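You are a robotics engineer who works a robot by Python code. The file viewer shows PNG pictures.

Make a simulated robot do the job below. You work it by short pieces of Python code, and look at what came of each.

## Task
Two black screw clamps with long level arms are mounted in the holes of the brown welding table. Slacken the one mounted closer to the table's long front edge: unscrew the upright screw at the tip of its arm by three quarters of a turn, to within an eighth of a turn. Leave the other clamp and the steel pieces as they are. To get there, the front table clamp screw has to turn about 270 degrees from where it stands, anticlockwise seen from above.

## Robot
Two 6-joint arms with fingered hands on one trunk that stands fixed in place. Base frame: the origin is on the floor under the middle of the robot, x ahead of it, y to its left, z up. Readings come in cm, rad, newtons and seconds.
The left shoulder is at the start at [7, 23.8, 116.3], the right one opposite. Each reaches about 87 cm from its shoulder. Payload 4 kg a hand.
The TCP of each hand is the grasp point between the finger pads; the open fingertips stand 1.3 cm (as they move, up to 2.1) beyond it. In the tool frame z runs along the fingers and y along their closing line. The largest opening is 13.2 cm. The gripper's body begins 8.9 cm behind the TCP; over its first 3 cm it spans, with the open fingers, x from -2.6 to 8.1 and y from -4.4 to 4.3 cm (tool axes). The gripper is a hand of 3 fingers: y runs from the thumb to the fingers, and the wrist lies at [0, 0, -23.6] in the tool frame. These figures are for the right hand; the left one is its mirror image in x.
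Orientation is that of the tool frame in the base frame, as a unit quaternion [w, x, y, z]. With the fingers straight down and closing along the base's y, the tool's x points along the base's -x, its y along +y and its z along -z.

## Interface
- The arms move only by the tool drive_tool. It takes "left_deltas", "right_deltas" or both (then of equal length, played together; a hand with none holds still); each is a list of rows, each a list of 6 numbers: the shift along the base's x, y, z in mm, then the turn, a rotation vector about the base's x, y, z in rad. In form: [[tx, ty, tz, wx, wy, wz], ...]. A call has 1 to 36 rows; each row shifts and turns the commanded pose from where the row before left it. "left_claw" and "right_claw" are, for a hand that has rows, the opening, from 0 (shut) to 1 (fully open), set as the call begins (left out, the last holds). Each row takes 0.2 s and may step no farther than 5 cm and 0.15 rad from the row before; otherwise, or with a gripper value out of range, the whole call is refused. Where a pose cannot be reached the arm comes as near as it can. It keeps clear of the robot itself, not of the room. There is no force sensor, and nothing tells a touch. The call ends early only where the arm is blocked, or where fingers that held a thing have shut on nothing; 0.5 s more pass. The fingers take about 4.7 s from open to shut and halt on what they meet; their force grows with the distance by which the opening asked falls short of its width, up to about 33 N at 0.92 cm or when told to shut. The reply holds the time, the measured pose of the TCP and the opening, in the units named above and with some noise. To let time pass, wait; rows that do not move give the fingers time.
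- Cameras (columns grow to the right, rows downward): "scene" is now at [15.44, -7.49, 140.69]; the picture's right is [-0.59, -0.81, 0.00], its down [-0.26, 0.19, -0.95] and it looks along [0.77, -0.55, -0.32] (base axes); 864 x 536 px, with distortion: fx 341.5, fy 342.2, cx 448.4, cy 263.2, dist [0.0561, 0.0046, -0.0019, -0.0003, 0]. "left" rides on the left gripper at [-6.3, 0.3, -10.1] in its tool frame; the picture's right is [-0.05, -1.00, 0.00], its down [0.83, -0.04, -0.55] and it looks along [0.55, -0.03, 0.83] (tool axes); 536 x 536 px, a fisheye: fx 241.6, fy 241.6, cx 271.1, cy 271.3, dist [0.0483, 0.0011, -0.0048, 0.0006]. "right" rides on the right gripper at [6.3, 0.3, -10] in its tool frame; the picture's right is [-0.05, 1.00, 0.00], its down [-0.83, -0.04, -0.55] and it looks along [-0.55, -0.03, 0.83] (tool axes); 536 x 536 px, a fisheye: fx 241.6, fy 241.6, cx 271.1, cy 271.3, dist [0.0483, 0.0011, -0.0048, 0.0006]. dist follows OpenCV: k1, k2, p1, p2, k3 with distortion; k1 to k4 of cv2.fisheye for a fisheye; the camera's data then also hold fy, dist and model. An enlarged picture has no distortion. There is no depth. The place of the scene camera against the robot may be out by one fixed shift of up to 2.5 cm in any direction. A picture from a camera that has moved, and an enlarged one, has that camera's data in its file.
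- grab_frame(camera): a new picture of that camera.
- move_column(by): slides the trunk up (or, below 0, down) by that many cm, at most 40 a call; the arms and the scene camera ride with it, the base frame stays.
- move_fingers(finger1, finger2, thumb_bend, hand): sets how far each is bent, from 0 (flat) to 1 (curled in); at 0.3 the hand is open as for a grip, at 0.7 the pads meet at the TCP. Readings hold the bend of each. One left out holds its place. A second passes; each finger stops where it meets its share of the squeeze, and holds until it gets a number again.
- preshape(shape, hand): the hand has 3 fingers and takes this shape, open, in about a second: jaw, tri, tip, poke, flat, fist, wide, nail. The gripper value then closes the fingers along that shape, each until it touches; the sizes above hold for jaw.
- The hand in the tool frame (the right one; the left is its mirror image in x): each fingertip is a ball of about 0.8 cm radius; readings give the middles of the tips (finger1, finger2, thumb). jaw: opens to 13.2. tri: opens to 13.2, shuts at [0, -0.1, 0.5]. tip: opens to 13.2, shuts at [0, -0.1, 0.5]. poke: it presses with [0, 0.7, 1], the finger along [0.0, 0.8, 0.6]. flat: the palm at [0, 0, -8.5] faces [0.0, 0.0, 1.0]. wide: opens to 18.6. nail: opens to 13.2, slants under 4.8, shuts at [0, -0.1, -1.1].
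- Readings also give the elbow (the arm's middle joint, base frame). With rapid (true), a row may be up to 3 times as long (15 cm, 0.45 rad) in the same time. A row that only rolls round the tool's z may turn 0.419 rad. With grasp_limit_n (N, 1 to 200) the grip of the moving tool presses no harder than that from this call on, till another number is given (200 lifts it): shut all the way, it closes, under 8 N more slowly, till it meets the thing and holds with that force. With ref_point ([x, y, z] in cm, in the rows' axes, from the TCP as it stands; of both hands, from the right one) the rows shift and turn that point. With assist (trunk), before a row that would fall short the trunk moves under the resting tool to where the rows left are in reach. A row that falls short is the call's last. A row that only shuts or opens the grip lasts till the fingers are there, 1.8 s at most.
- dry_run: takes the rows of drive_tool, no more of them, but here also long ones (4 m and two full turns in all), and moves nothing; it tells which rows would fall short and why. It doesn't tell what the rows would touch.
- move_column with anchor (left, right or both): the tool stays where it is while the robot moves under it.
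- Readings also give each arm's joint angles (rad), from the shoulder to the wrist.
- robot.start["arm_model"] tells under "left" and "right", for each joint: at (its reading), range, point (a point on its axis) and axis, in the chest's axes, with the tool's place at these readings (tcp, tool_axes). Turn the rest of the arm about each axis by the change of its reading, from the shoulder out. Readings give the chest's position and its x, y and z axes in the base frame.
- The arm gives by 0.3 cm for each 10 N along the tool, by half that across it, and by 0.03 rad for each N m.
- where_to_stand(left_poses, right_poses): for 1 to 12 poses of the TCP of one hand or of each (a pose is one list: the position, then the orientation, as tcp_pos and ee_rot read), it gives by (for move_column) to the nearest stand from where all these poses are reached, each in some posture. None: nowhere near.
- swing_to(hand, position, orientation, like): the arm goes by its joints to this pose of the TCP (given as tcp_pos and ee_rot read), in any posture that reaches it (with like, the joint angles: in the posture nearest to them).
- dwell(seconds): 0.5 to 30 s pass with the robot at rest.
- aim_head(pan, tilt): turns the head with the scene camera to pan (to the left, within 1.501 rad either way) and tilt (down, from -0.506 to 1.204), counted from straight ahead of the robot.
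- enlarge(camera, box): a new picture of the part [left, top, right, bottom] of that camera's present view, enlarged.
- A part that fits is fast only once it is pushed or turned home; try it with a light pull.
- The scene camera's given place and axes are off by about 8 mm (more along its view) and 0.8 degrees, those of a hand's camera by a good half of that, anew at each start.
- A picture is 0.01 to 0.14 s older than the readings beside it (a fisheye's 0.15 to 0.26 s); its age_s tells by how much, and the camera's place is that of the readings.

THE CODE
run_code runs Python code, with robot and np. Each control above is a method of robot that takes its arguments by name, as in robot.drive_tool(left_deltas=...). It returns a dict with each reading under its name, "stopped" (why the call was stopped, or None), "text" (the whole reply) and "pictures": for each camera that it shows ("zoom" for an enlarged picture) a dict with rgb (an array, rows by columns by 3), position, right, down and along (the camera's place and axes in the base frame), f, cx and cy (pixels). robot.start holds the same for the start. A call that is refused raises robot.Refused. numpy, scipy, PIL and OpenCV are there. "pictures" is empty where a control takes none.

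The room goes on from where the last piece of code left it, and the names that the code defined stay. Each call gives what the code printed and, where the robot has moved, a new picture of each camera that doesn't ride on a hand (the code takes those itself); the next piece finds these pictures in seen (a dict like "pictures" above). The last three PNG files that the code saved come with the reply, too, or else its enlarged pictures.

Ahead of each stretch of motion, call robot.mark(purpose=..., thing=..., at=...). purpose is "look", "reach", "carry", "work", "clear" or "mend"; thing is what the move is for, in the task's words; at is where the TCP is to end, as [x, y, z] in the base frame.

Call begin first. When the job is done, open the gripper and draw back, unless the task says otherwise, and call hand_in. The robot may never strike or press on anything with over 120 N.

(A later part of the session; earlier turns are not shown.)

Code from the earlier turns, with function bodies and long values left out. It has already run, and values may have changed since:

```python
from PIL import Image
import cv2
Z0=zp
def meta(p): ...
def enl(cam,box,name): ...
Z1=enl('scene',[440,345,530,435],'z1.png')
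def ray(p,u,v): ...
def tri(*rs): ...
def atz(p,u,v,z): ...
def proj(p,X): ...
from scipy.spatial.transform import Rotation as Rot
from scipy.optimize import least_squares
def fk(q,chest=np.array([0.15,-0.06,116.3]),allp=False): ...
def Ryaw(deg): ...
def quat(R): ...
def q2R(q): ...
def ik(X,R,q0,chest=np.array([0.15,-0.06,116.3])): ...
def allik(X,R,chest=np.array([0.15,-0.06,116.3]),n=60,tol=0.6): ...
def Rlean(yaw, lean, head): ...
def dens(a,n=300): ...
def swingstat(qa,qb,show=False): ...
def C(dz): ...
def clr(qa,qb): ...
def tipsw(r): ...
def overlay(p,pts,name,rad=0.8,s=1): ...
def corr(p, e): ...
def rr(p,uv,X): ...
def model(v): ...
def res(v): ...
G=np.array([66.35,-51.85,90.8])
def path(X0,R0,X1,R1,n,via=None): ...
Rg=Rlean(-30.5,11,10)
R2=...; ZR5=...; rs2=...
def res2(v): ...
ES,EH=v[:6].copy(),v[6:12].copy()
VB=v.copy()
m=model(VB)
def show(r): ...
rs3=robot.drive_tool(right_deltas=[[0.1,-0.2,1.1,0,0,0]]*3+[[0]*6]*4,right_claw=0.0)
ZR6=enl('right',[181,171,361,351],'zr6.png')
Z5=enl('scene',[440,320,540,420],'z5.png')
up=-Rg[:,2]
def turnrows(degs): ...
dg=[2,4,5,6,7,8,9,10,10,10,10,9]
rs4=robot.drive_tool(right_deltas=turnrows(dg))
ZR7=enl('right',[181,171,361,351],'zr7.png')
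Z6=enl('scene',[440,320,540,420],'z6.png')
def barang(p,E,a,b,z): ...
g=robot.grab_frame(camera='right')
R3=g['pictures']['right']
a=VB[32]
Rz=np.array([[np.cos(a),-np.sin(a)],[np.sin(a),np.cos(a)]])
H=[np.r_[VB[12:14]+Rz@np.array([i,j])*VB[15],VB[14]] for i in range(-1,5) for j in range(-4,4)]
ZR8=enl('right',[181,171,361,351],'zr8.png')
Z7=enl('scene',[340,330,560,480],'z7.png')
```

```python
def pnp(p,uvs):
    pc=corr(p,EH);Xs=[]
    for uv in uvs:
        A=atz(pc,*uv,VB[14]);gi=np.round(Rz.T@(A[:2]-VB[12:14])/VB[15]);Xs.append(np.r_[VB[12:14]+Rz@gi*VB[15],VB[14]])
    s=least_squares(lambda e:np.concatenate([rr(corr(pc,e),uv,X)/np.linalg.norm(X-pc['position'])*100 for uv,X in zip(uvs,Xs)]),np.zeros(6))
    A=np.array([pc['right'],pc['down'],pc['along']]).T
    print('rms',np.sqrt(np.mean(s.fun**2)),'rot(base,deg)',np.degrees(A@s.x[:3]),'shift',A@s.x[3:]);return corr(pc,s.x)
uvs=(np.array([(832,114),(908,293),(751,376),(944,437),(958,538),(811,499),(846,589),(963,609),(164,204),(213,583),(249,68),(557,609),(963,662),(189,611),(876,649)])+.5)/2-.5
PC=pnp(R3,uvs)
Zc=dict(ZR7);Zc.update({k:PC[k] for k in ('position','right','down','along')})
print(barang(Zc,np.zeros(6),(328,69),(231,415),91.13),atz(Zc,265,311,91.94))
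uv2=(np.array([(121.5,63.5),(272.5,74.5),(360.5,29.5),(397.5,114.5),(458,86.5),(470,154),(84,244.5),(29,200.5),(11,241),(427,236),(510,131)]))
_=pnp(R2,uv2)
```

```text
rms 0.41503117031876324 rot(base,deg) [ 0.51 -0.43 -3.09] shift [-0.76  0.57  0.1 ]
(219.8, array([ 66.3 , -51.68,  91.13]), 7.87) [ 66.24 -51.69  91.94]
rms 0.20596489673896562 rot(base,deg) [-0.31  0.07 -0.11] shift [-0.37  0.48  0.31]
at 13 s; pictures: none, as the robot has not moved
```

```python
robot.mark(purpose='work',thing='front table clamp screw',at=[66.37,-51.88,91.3])
dg=[5,9,10,10,10,10,10,10,10,6];print(sum(dg))
rs5=robot.drive_tool(right_deltas=turnrows(dg))
show(rs5);print(rs5['chest position'],rs5['chest axes'])
ZR9=enl('right',[181,171,361,351],'zr9.png')
Z8=enl('scene',[440,320,540,420],'z8.png')
Z9=enl('scene',[340,330,560,480],'z9.png')
```

```text
90
t: 15.3
right_tcp_pos: [66.34, -51.98, 90.72]
right_ee_rot: [-0.043, 0.96, -0.264, 0.083]
right_finger_gap: 0.8
right_shape: jaw
right_bend: [0.67, 0.73, 0.67]
right_fingertips: [[1.29, 1.19, 0.68], [-1.24, 0.29, 0.15], [0.04, -1.05, 0.19]]
right_joint angles: [1.141, 0.522, 0.0, 0.695, -2.812, 1.723, -1.422]
right_elbow: [33.65, -39.57, 107.6]
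right joints allow a turn about the tool's z of: [4.363, -1.571] | stopped: None
[0.48, -0.31, 116.34] [[1.0, 0.0, -0.0038], [0.0, 1.0, 0.0018], [0.0038, -0.0018, 1.0]]
zr9.png 2.71 times; it has an f, cx and cy of its own {'position': array([ 69.78, -55.66, 101.42]), 'right': array([-0.54, -0.83, -0.14]), 'down': array([-0.78,  0.44,  0.44]), 'along': array([-0.3 ,  0.34, -0.89]), 'f': 655.3, 'cx': 268.1, 'cy': 300.7, 'age_s': 0.253} (536, 536, 3)
z8.png 5.45 times; it has an f, cx and cy of its own {'position': array([ 15.81,  -7.67, 140.62]), 'right': array([-0.59, -0.81,  0.  ]), 'down': array([-0.27,  0.19, -0.95]), 'along': array([ 0.77, -0.55, -0.33]), 'f': 1861.8, 'cx': 206.4, 'cy': -308.0, 'age_s': 0.107} (538, 864, 3)
z9.png 3.68 times; it has an f, cx and cy of its own {'position': array([ 15.81,  -7.67, 140.62]), 'right': array([-0.59, -0.81,  0.  ]), 'down': array([-0.27,  0.19, -0.95]), 'along': array([ 0.77, -0.55, -0.33]), 'f': 1256.3, 'cx': 426.1, 'cy': -243.8, 'age_s': 0.107} (538, 864, 3)
at 15 s; pictures: scene, zr9.png, z8.png, z9.png
```

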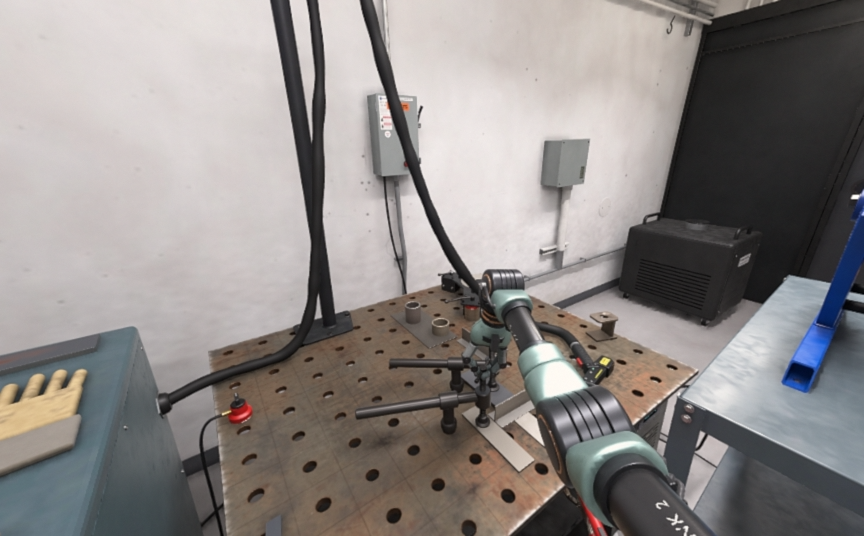

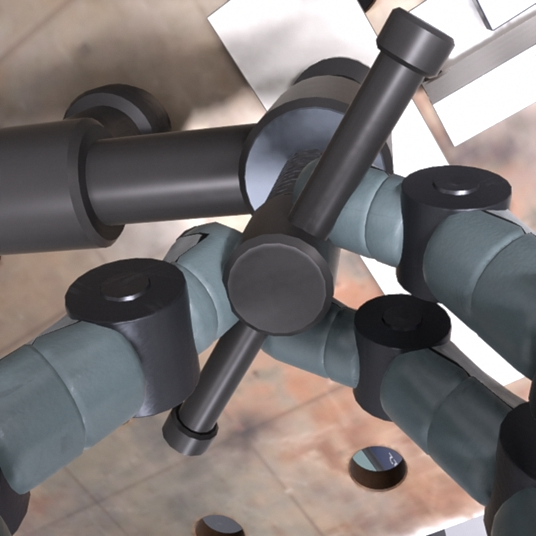

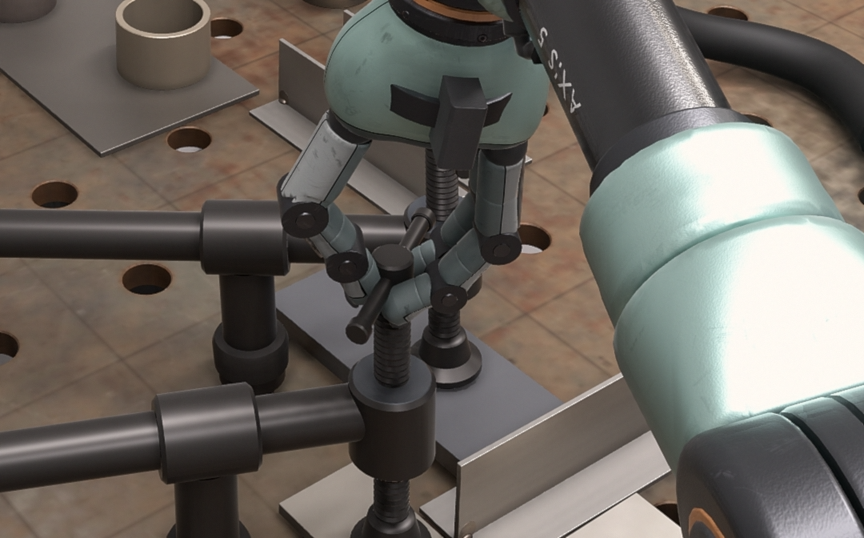

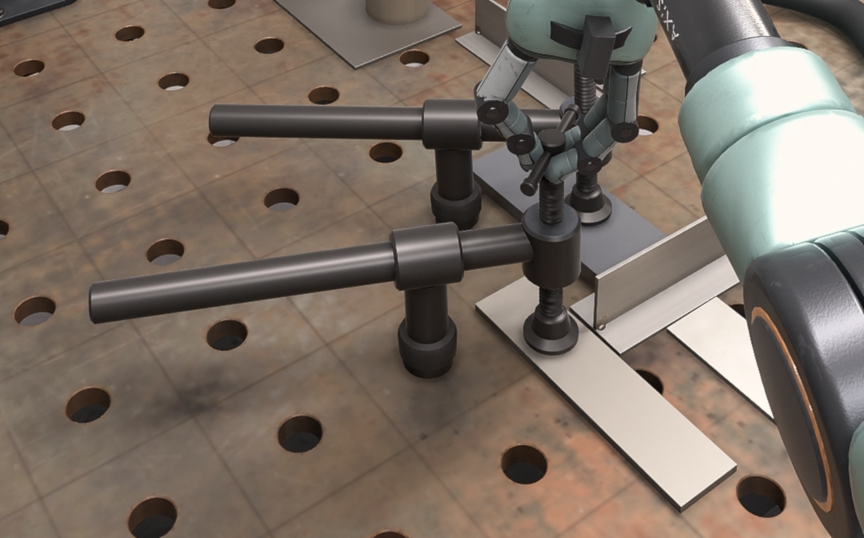

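```python
print(barang(Z8,ES,(423,218),(360,329),91.1),barang(ZR9,EH,(415,43),(190,430),91.1))
print('head',atz(corr(Z8,ES),393,258,91.9),atz(corr(Z5,ES),385.5,260,91.9),atz(corr(ZR9,EH),281,284,91.9),atz(corr(ZR6,EH),288,305,91.9),tri(ray(corr(Z8,ES),393,258),ray(corr(ZR9,EH),281,284)),tri(ray(corr(Z5,ES),385.5,260),ray(corr(ZR6,EH),288,305)))
print('hole',atz(corr(Z8,ES),146,279.5,75.1),atz(corr(Z5,ES),147,281,75.1))
Image.fromarray(np.hstack([cv2.resize(p['rgb'][170:538,280:530],None,fx=2,fy=2,interpolation=cv2.INTER_CUBIC) for p in (Z5,Z8)])).save('cmp.png')
```

```text
(299.8, array([ 66.32, -52.19,  91.1 ]), 8.21) (298.8, array([ 66.72, -51.96,  91.1 ]), 7.93)
head [ 66.2  -52.06  91.9 ] [ 66.33 -51.76  91.9 ] [ 66.77 -52.03  91.9 ] [ 66.3  -51.78  91.9 ] (array([ 66.56, -52.11,  91.69]), [0.21, 0.21]) (array([ 66.37, -51.8 ,  91.84]), [0.02, 0.02])
hole [ 89.83 -54.75  75.1 ] [ 89.82 -54.78  75.1 ]
at 15 s; pictures: cmp.png
```

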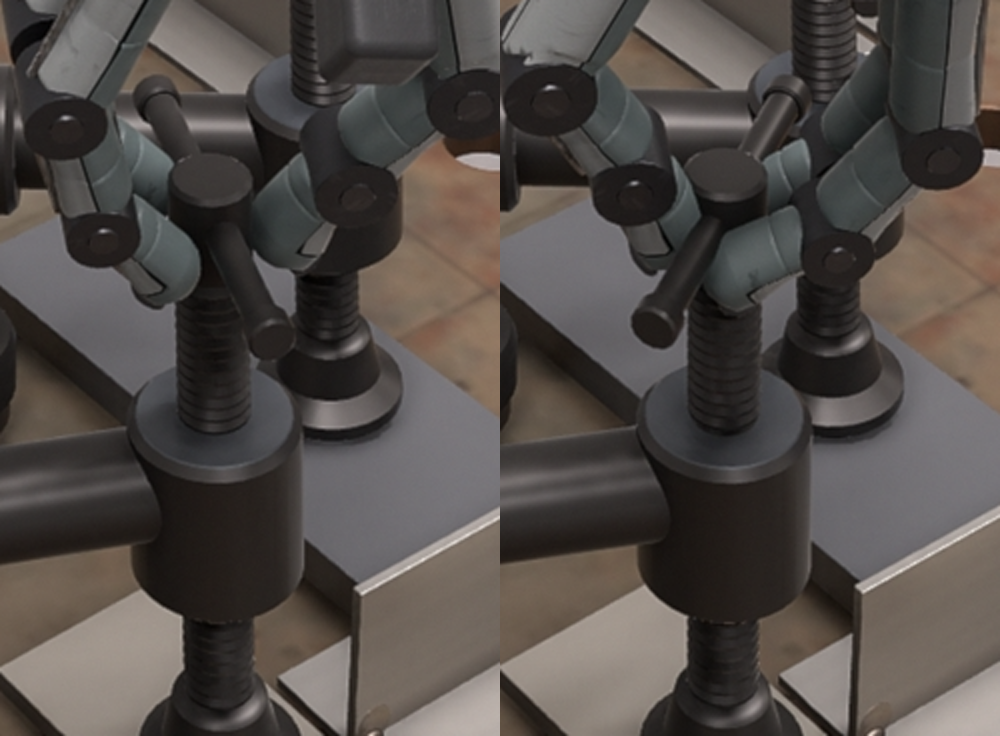

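```python
robot.mark(purpose='reach',thing='front table clamp screw',at=[66.3,-52.15,91.45])
back=[0,0,4,8,9,8,4]
rows=[[-0.8*d/33,-2.4*d/33,1.9*d/33]+[float(a) for a in -up*np.radians(d)] for d in back]
rs6=robot.drive_tool(right_deltas=rows,right_claw=0.26)
show(rs6);print(rs6['chest position'],rs6['chest axes'])
ZR10=enl('right',[181,171,361,351],'zr10.png')
Z10=enl('scene',[440,320,540,420],'z10.png')
```

```text
t: 18.1
right_tcp_pos: [66.16, -52.22, 91.34]
right_ee_rot: [-0.062, 0.847, -0.523, 0.07]
right_finger_gap: 3.57
right_shape: jaw
right_bend: [0.59, 0.6, 0.59]
right_fingertips: [[1.17, 2.49, 0.58], [-1.21, 2.59, 0.55], [0.03, -2.69, 0.37]]
right_joint angles: [1.154, 0.522, 0.0, 0.689, -2.822, 1.724, -0.855]
right_elbow: [33.44, -39.46, 107.79]
right joints allow a turn about the tool's z of: [3.84, -2.094] | stopped: None
[0.18, 0.02, 116.21] [[1.0, 0.0, -0.0023], [0.0, 1.0, 0.0003], [0.0023, -0.0003, 1.0]]
zr10.png 2.71 times; it has an f, cx and cy of its own {'position': array([ 66.95, -58.05, 101.52]), 'right': array([-0.9 , -0.4 , -0.18]), 'down': array([-0.43,  0.75,  0.51]), 'along': array([-0.07,  0.54, -0.84]), 'f': 655.3, 'cx': 268.1, 'cy': 300.7, 'age_s': 0.245} (536, 536, 3)
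z10.png 5.45 times; it has an f, cx and cy of its own {'position': array([ 15.6 ,  -7.47, 140.66]), 'right': array([-0.59, -0.81,  0.  ]), 'down': array([-0.26,  0.19, -0.95]), 'along': array([ 0.77, -0.55, -0.32]), 'f': 1861.8, 'cx': 206.4, 'cy': -308.0, 'age_s': 0.099} (538, 864, 3)
at 18 s; pictures: scene, zr10.png, z10.png
```

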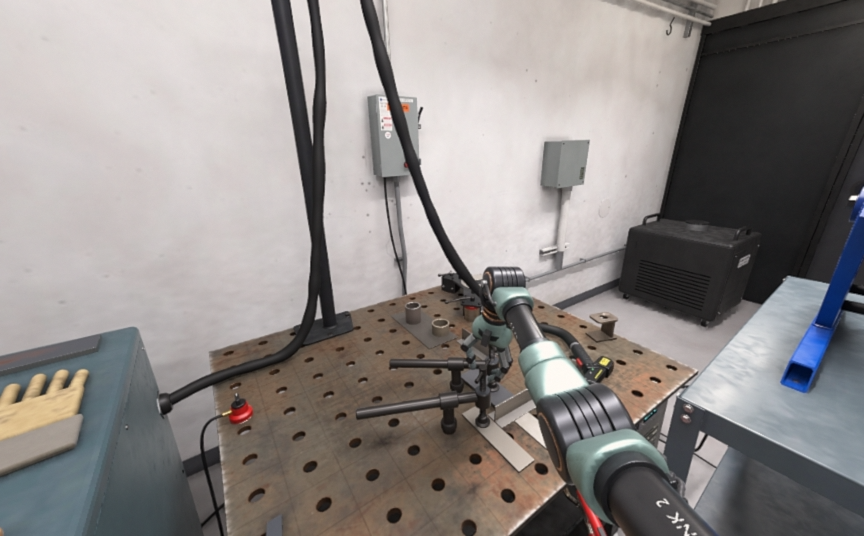

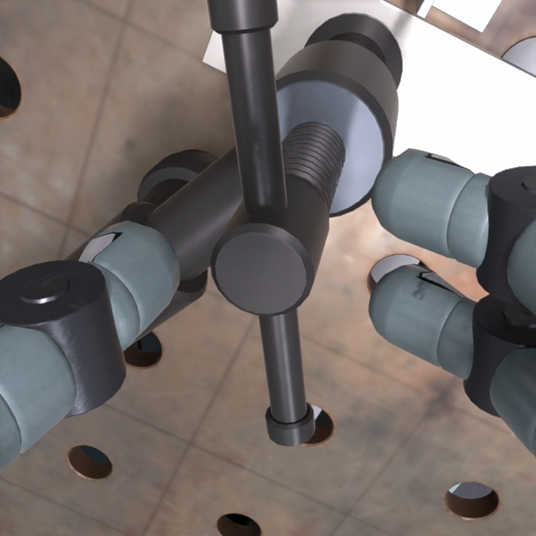

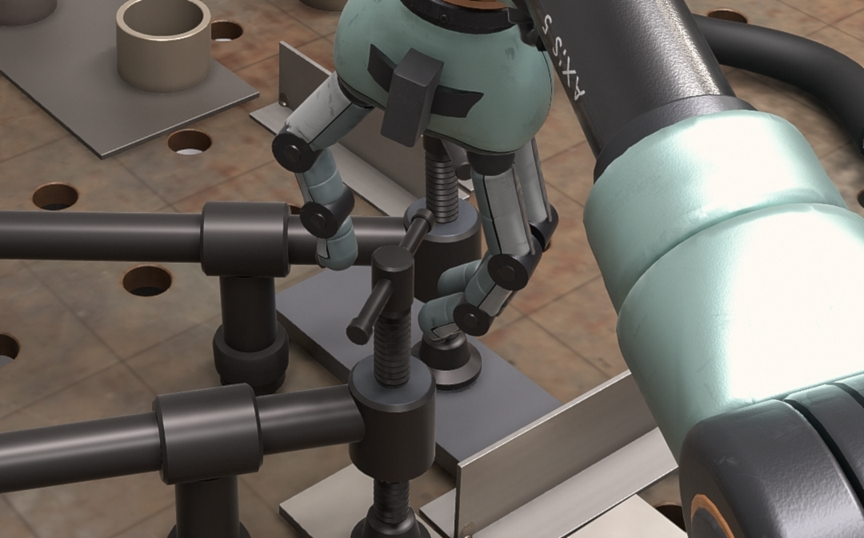

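```python
Rm=q2R(rs6['right_ee_rot']);tcp=np.array(rs6['right_tcp_pos'])
Hh,e=tri(ray(corr(Z10,ES),393,260),ray(corr(ZR10,EH),261,271));print(Hh,e,(Hh-[0,0,.8]-tcp)@Rm)
print(barang(Z10,ES,(423,220),(360,330),91.1),barang(ZR10,EH,(243,2),(290,423),91.1))
pc=corr(ZR10,EH);o,d=ray(pc,262,269);Hd=o+d*1.7*655/102;print('by size',Hd,(Hd-[0,0,.8]-tcp)@Rm)
print([proj(pc,X) for X in tipsw(rs6)],[proj(corr(Z10,ES),X) for X in tipsw(rs6)])
print('cam in tool',(ZR10['position']-tcp)@Rm,(ZR5['position']-rs2['right_tcp_pos'])@q2R(rs2['right_ee_rot']),(ZR9['position']-rs5['right_tcp_pos'])@q2R(rs5['right_ee_rot']),(ZR6['position']-rs3['right_tcp_pos'])@q2R(rs3['right_ee_rot']))
for nm,a,b in (('thumb',(337,251),(131,268)),('f1',(455,285),(421,194)),('f2',(437,322),(413,306))):
    X,e=tri(ray(corr(Z10,ES),*a),ray(pc,*b));print(nm,(X-tcp)@Rm,e)
```

```text
[ 66.59 -52.19  91.65] [0.19, 0.19] [ 0.14 -0.31  0.56]
(299.7, array([ 66.29, -52.16,  91.1 ]), 8.18) (298.8, array([ 66.73, -52.21,  91.1 ]), 7.96)
by size [ 66.74 -52.19  91.8 ] [ 0.21 -0.47  0.44]
[array([441.27, 182.84]), array([437.1 , 300.39]), array([146.69, 266.09])] [array([456.94, 287.01]), array([438.97, 322.14]), array([338.59, 248.58])]
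cam in tool [  6.11   0.09 -10.04] [  6.21   0.48 -10.04] [  6.27   0.08 -10.03] [  6.3    0.53 -10.03]
thumb [-0.02 -2.86  0.46] [0.14, 0.14]
f1 [1.07 2.27 0.47] [0.14, 0.14]
f2 [-1.28  2.33  0.57] [0.19, 0.19]
at 18 s; pictures: none, as the robot has not moved
```

```python
robot.mark(purpose='reach',thing='front table clamp screw',at=[66.4,-52.25,91.35])
rs7=robot.drive_tool(right_deltas=[[0.7,-0.5,-0.4,0,0,0]]*2+[[0]*6]*2,right_claw=0.0)
show(rs7)
ZR11=enl('right',[181,171,361,351],'zr11.png')
ft=np.array(rs7['right_fingertips'])
dg=[2,4,6,8,9,10,10,10,10,10,10,10,9,7,4,2,1];print(sum(dg))
rows=[[-0.5*d/122,-1.2*d/122,-0.8*d/122]+[float(a) for a in up*np.radians(d)] for d in dg]
t=robot.dry_run(right_deltas=rows)['text'];print(t)
if rs7['stopped'] is None and 1.0<ft[0,1]<1.7 and 1.0<ft[1,1]<1.7 and -2.1<ft[2,1]<-1.3 and t.startswith('every row'):
    robot.mark(purpose='work',thing='front table clamp screw',at=[66.35,-52.35,91.3])
    rs8=robot.drive_tool(right_deltas=rows);show(rs8);print(rs8['chest position'],rs8['chest axes'])
    ZR12=enl('right',[181,171,361,351],'zr12.png')
Z11=enl('scene',[440,320,540,420],'z11.png')
```

```text
t: 20.6
right_tcp_pos: [66.23, -52.32, 91.31]
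right_ee_rot: [-0.061, 0.848, -0.522, 0.07]
right_finger_gap: 0.77
right_shape: jaw
right_bend: [0.7, 0.7, 0.66]
right_fingertips: [[1.2, 0.79, 0.51], [-1.24, 0.96, 0.49], [0.07, -1.27, 0.3]]
right_joint angles: [1.164, 0.52, 0.0, 0.668, -2.829, 1.714, -0.864]
right_elbow: [33.75, -39.65, 107.91]
right joints allow a turn about the tool's z of: [3.84, -2.094] | stopped: None
zr11.png 2.71 times; it has an f, cx and cy of its own {'position': array([ 67.15, -58.13, 101.38]), 'right': array([-0.9 , -0.4 , -0.18]), 'down': array([-0.43,  0.75,  0.51]), 'along': array([-0.07,  0.53, -0.84]), 'f': 655.3, 'cx': 268.1, 'cy': 300.7, 'age_s': 0.254} (536, 536, 3)
122
every row is in reach
right fingertips at the last pose, as now bent (base frame): [[67.8, -51.7, 91.1], [66.7, -53.8, 90.8], [65.4, -51.7, 90.8]]
z11.png 5.45 times; it has an f, cx and cy of its own {'position': array([ 15.67,  -7.47, 140.65]), 'right': array([-0.58, -0.81,  0.  ]), 'down': array([-0.26,  0.19, -0.95]), 'along': array([ 0.77, -0.55, -0.33]), 'f': 1861.8, 'cx': 206.4, 'cy': -308.0, 'age_s': 0.108} (538, 864, 3)
at 21 s; pictures: scene, zr11.png, z11.png
```

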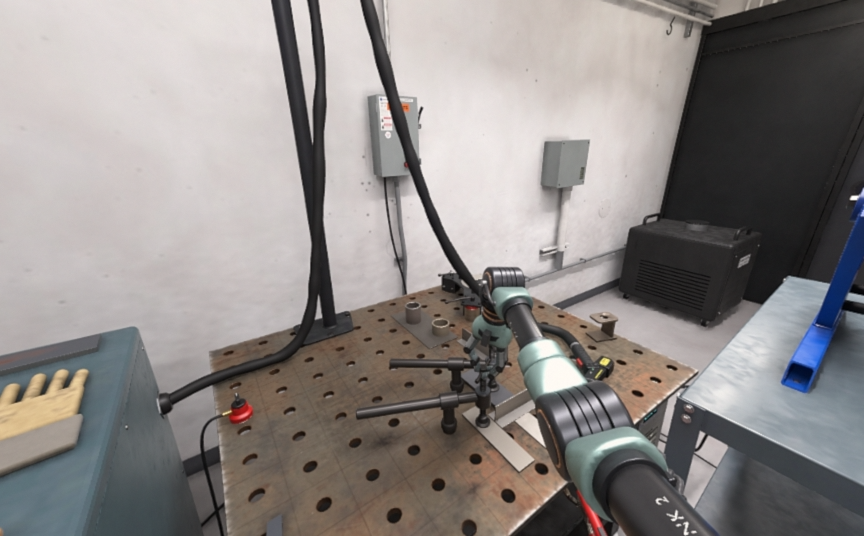

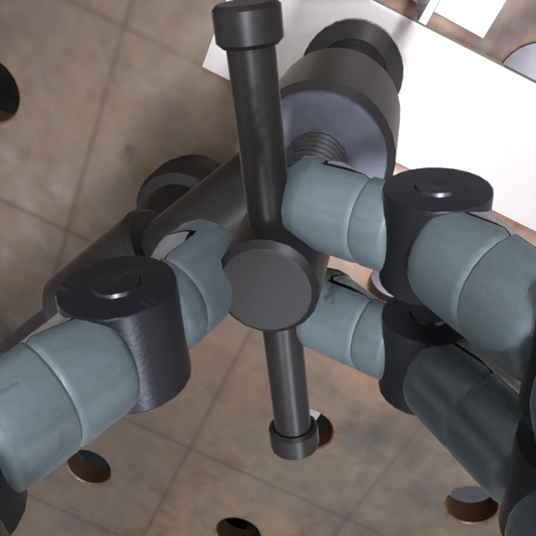

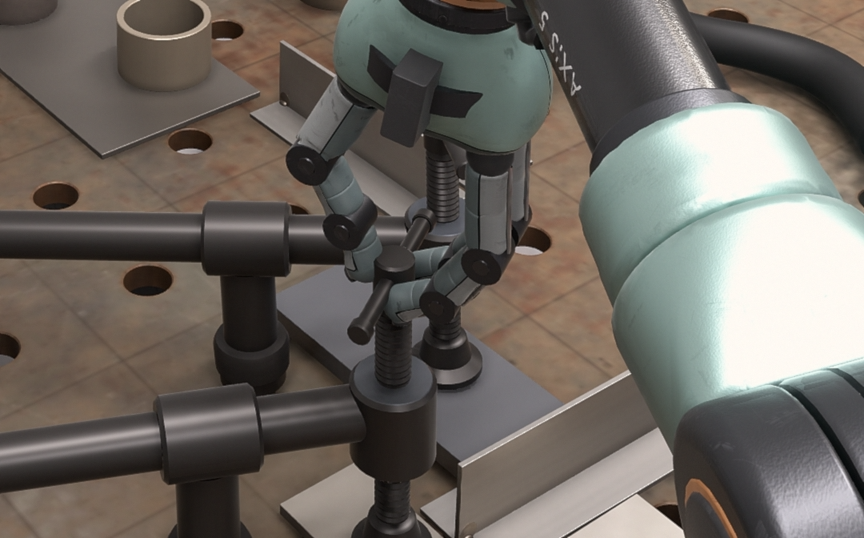

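```python
robot.mark(purpose='work',thing='front table clamp screw',at=[66.35,-52.35,91.3])
rs8=robot.drive_tool(right_deltas=rows);show(rs8);print(rs8['chest position'],rs8['chest axes'])
ZR12=enl('right',[181,171,361,351],'zr12.png')
Z12=enl('scene',[440,320,540,420],'z12.png')
```

```text
t: 24.7
right_tcp_pos: [66.45, -52.57, 91.13]
right_ee_rot: [0.03, 0.87, 0.485, 0.089]
right_finger_gap: 0.73
right_shape: jaw
right_bend: [0.68, 0.7, 0.66]
right_fingertips: [[1.24, 1.11, 0.63], [-1.18, 0.71, 0.42], [0.0, -1.19, 0.15]]
right_joint angles: [1.173, 0.524, 0.0, 0.651, -2.829, 1.707, -2.993]
right_elbow: [33.85, -39.93, 108.28]
right joints allow a turn about the tool's z of: [5.934, 0.0] | stopped: None
[0.25, -0.04, 116.25] [[1.0, -0.0001, -0.0023], [0.0001, 1.0, 0.0009], [0.0023, -0.0009, 1.0]]
zr12.png 2.71 times; it has an f, cx and cy of its own {'position': array([ 68.06, -47.56, 101.91]), 'right': array([ 0.81, -0.57,  0.13]), 'down': array([-0.57, -0.7 ,  0.44]), 'along': array([-0.16, -0.43, -0.89]), 'f': 655.3, 'cx': 268.1, 'cy': 300.7, 'age_s': 0.226} (536, 536, 3)
z12.png 5.45 times; it has an f, cx and cy of its own {'position': array([ 15.61,  -7.56, 140.65]), 'right': array([-0.59, -0.81,  0.  ]), 'down': array([-0.26,  0.19, -0.95]), 'along': array([ 0.77, -0.55, -0.32]), 'f': 1861.8, 'cx': 206.4, 'cy': -308.0, 'age_s': 0.08} (538, 864, 3)
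at 25 s; pictures: scene, zr12.png, z12.png
```

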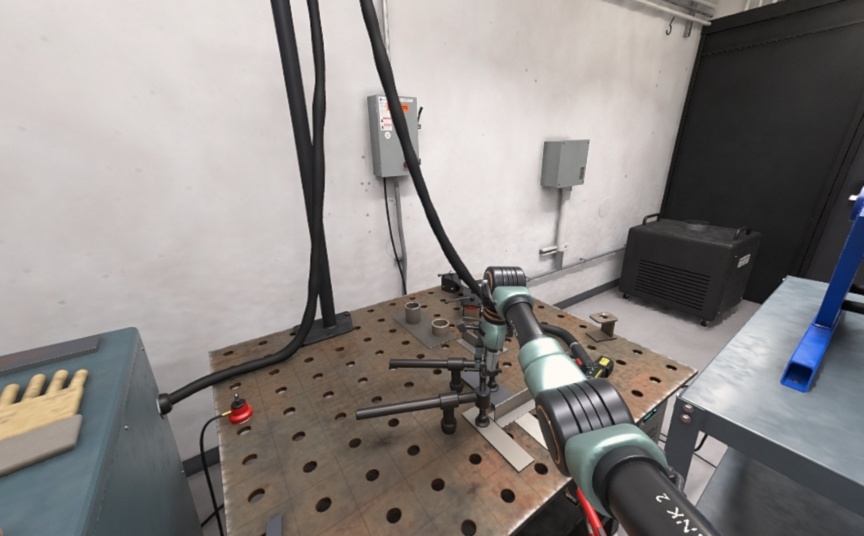

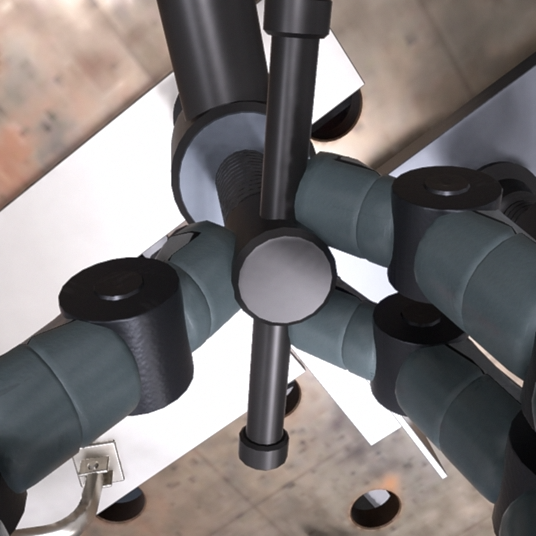

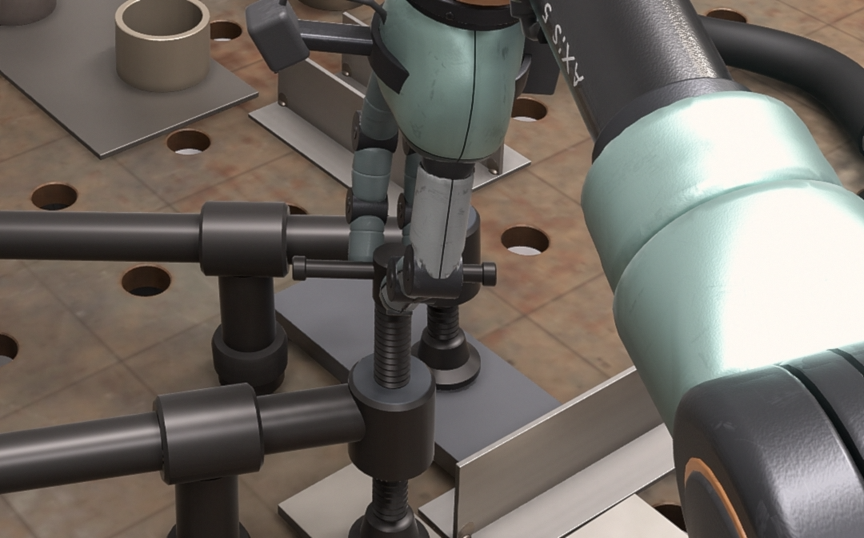

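```python
a1=barang(Z12,ES,(299,267),(489,274),91.2);a2=barang(ZR12,EH,(297,12),(264,449),91.2);print(a1,a2,a1[0]+360-156,a2[0]+360-156)
Xc=np.array([66.39,-52.37,91.3]);Rc=Rot.from_rotvec(up*np.radians(269)).as_matrix()@Rg
Xe=np.array([60,-52,104.]);Re=Rlean(236,25,5)
print(ik(Xe,Re,[1.1,0.5,0,0.8,-2.8,1.8,-2.9]))
rows=[[0]*6]*4+path(Xc,Rc,Xe,Re,12,via=np.array([65,-52.6,98.5]))
print(robot.dry_run(right_deltas=rows)['text'])
```

```text
(49.9, array([ 66.24, -52.22,  91.2 ]), 8.14) (50.2, array([ 66.49, -52.11,  91.2 ]), 7.96) 253.89999999999998 254.2
(array([ 0.91,  0.8 ,  0.  ,  1.39, -2.36,  1.92, -2.67]), np.float64(2.052627528194092e-12))
every row is in reach
right fingertips at the last pose, as now bent (base frame): [[61.7, -51.6, 104.2], [60.2, -53.4, 103.5], [59.2, -51.3, 103.4]]
at 25 s; pictures: scene
```

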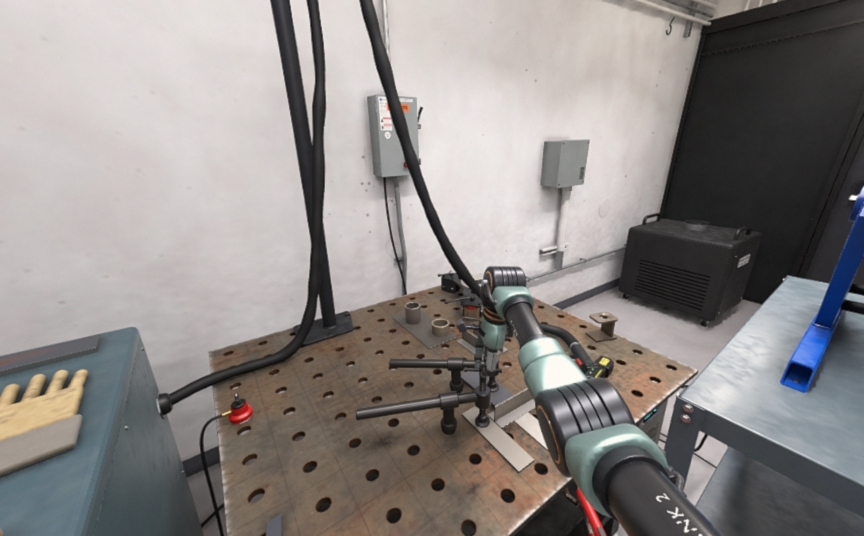

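```python
Xe=np.array([58.5,-52,106.]);Re=Rlean(236,28,5)
rows=[[0]*6]*4+path(Xc,Rc,Xe,Re,13,via=np.array([65,-52.6,99.5]))
t=robot.dry_run(right_deltas=rows)['text'];print(t,ik(Xe,Re,[1.1,0.5,0,0.8,-2.8,1.8,-2.9]))
if t.startswith('every row'):
    robot.mark(purpose='clear',thing='front table clamp screw',at=[float(a) for a in Xe])
    rs9=robot.drive_tool(right_deltas=rows,right_claw=0.7);show(rs9)
    Z13=enl('scene',[340,310,560,480],'z13.png')
    Z14=enl('scene',[440,345,530,435],'z14.png')
    Image.fromarray(((Z13['rgb'].astype(float)+Z0['rgb'])/2).astype(np.uint8)).save('blend.png')
```

```text
every row is in reach
right fingertips at the last pose, as now bent (base frame): [[60.2, -51.6, 106.2], [58.7, -53.4, 105.5], [57.7, -51.3, 105.4]] (array([ 0.87,  0.88,  0.  ,  1.48, -2.24,  1.9 , -2.6 ]), np.float64(2.2947159798179227e-14))
t: 30.1
right_tcp_pos: [58.56, -51.96, 106.04]
right_ee_rot: [0.094, 0.856, 0.457, 0.221]
right_finger_gap: 9.17
right_shape: jaw
right_bend: [0.42, 0.42, 0.42]
right_fingertips: [[1.19, 5.44, 0.49], [-1.22, 5.4, 0.45], [-0.04, -5.54, 0.34]]
right_joint angles: [0.871, 0.883, 0.0, 1.487, -2.241, 1.904, -2.595]
right_elbow: [24.49, -48.48, 105.57]
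right joints allow a turn about the tool's z of: [5.585, -0.349] | stopped: None
z13.png 3.24 times; it has an f, cx and cy of its own {'position': array([ 15.54,  -7.49, 140.67]), 'right': array([-0.59, -0.81,  0.  ]), 'down': array([-0.26,  0.19, -0.95]), 'along': array([ 0.77, -0.55, -0.32]), 'f': 1106.7, 'cx': 426.8, 'cy': -150.7, 'age_s': 0.098} (538, 864, 3)
z14.png 6.09 times; it has an f, cx and cy of its own {'position': array([ 15.54,  -7.49, 140.67]), 'right': array([-0.59, -0.81,  0.  ]), 'down': array([-0.26,  0.19, -0.95]), 'along': array([ 0.77, -0.55, -0.32]), 'f': 2081.1, 'cx': 210.2, 'cy': -495.6, 'age_s': 0.098} (538, 864, 3)
at 30 s; pictures: scene, z13.png, z14.png, blend.png
```

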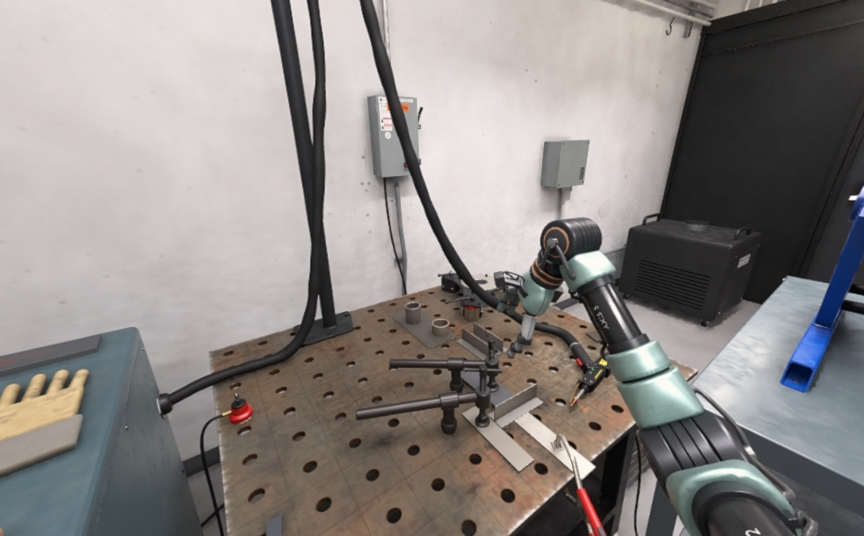

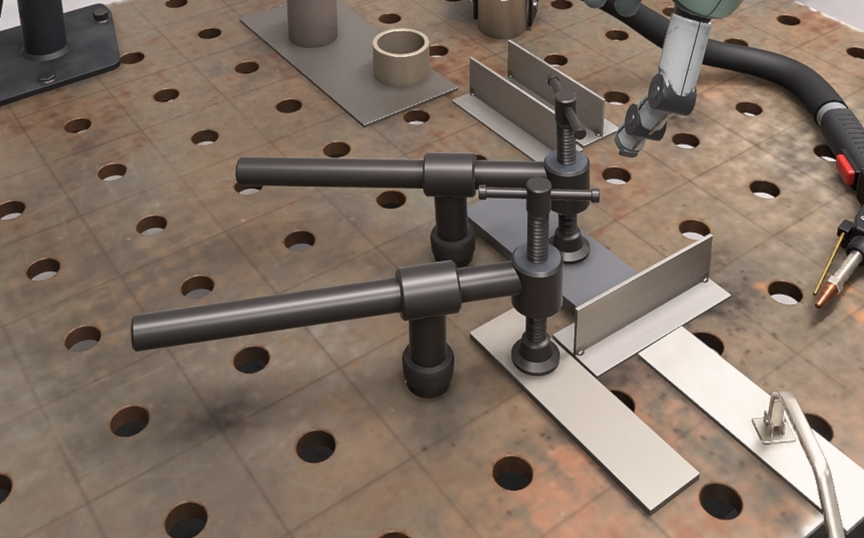

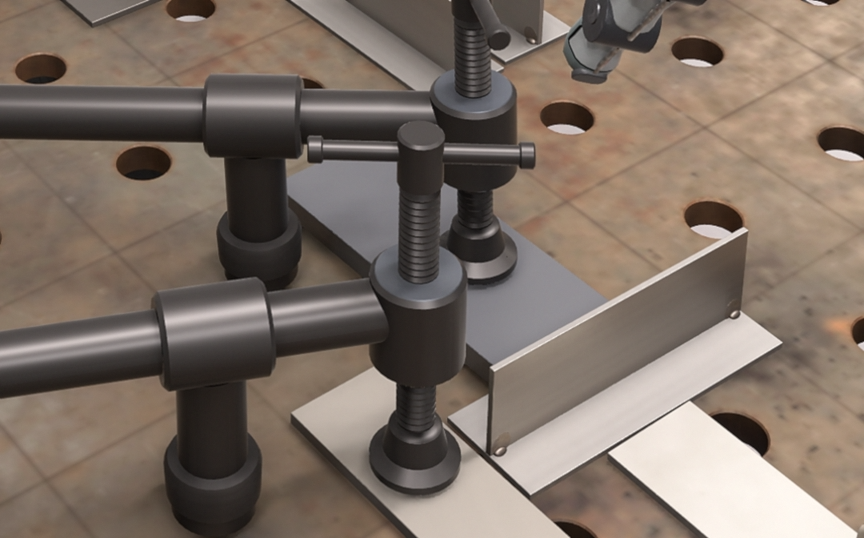

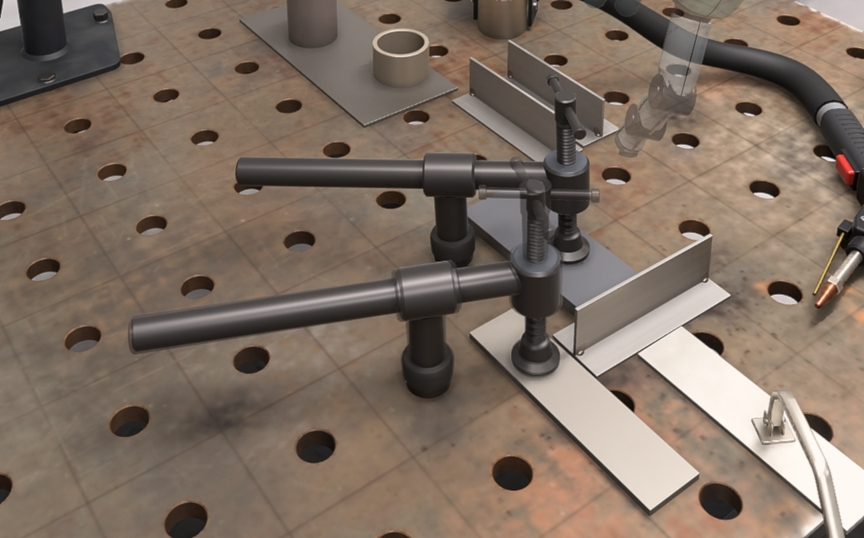

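```python
a0=barang(Z1,ES,(440,223),(378,94),91.08);a1=barang(Z14,ES,(315,149),(527,156),91.2);print(a0,a1,a1[0]+360-a0[0])
```

```text
(156.3, array([ 66.44, -51.84,  91.08]), 8.07) (50.3, array([ 66.17, -52.19,  91.2 ]), 8.13) 254.0
at 30 s; pictures: none, as the robot has not moved
```

Request:
hand_in()

```text
Handed in.
```

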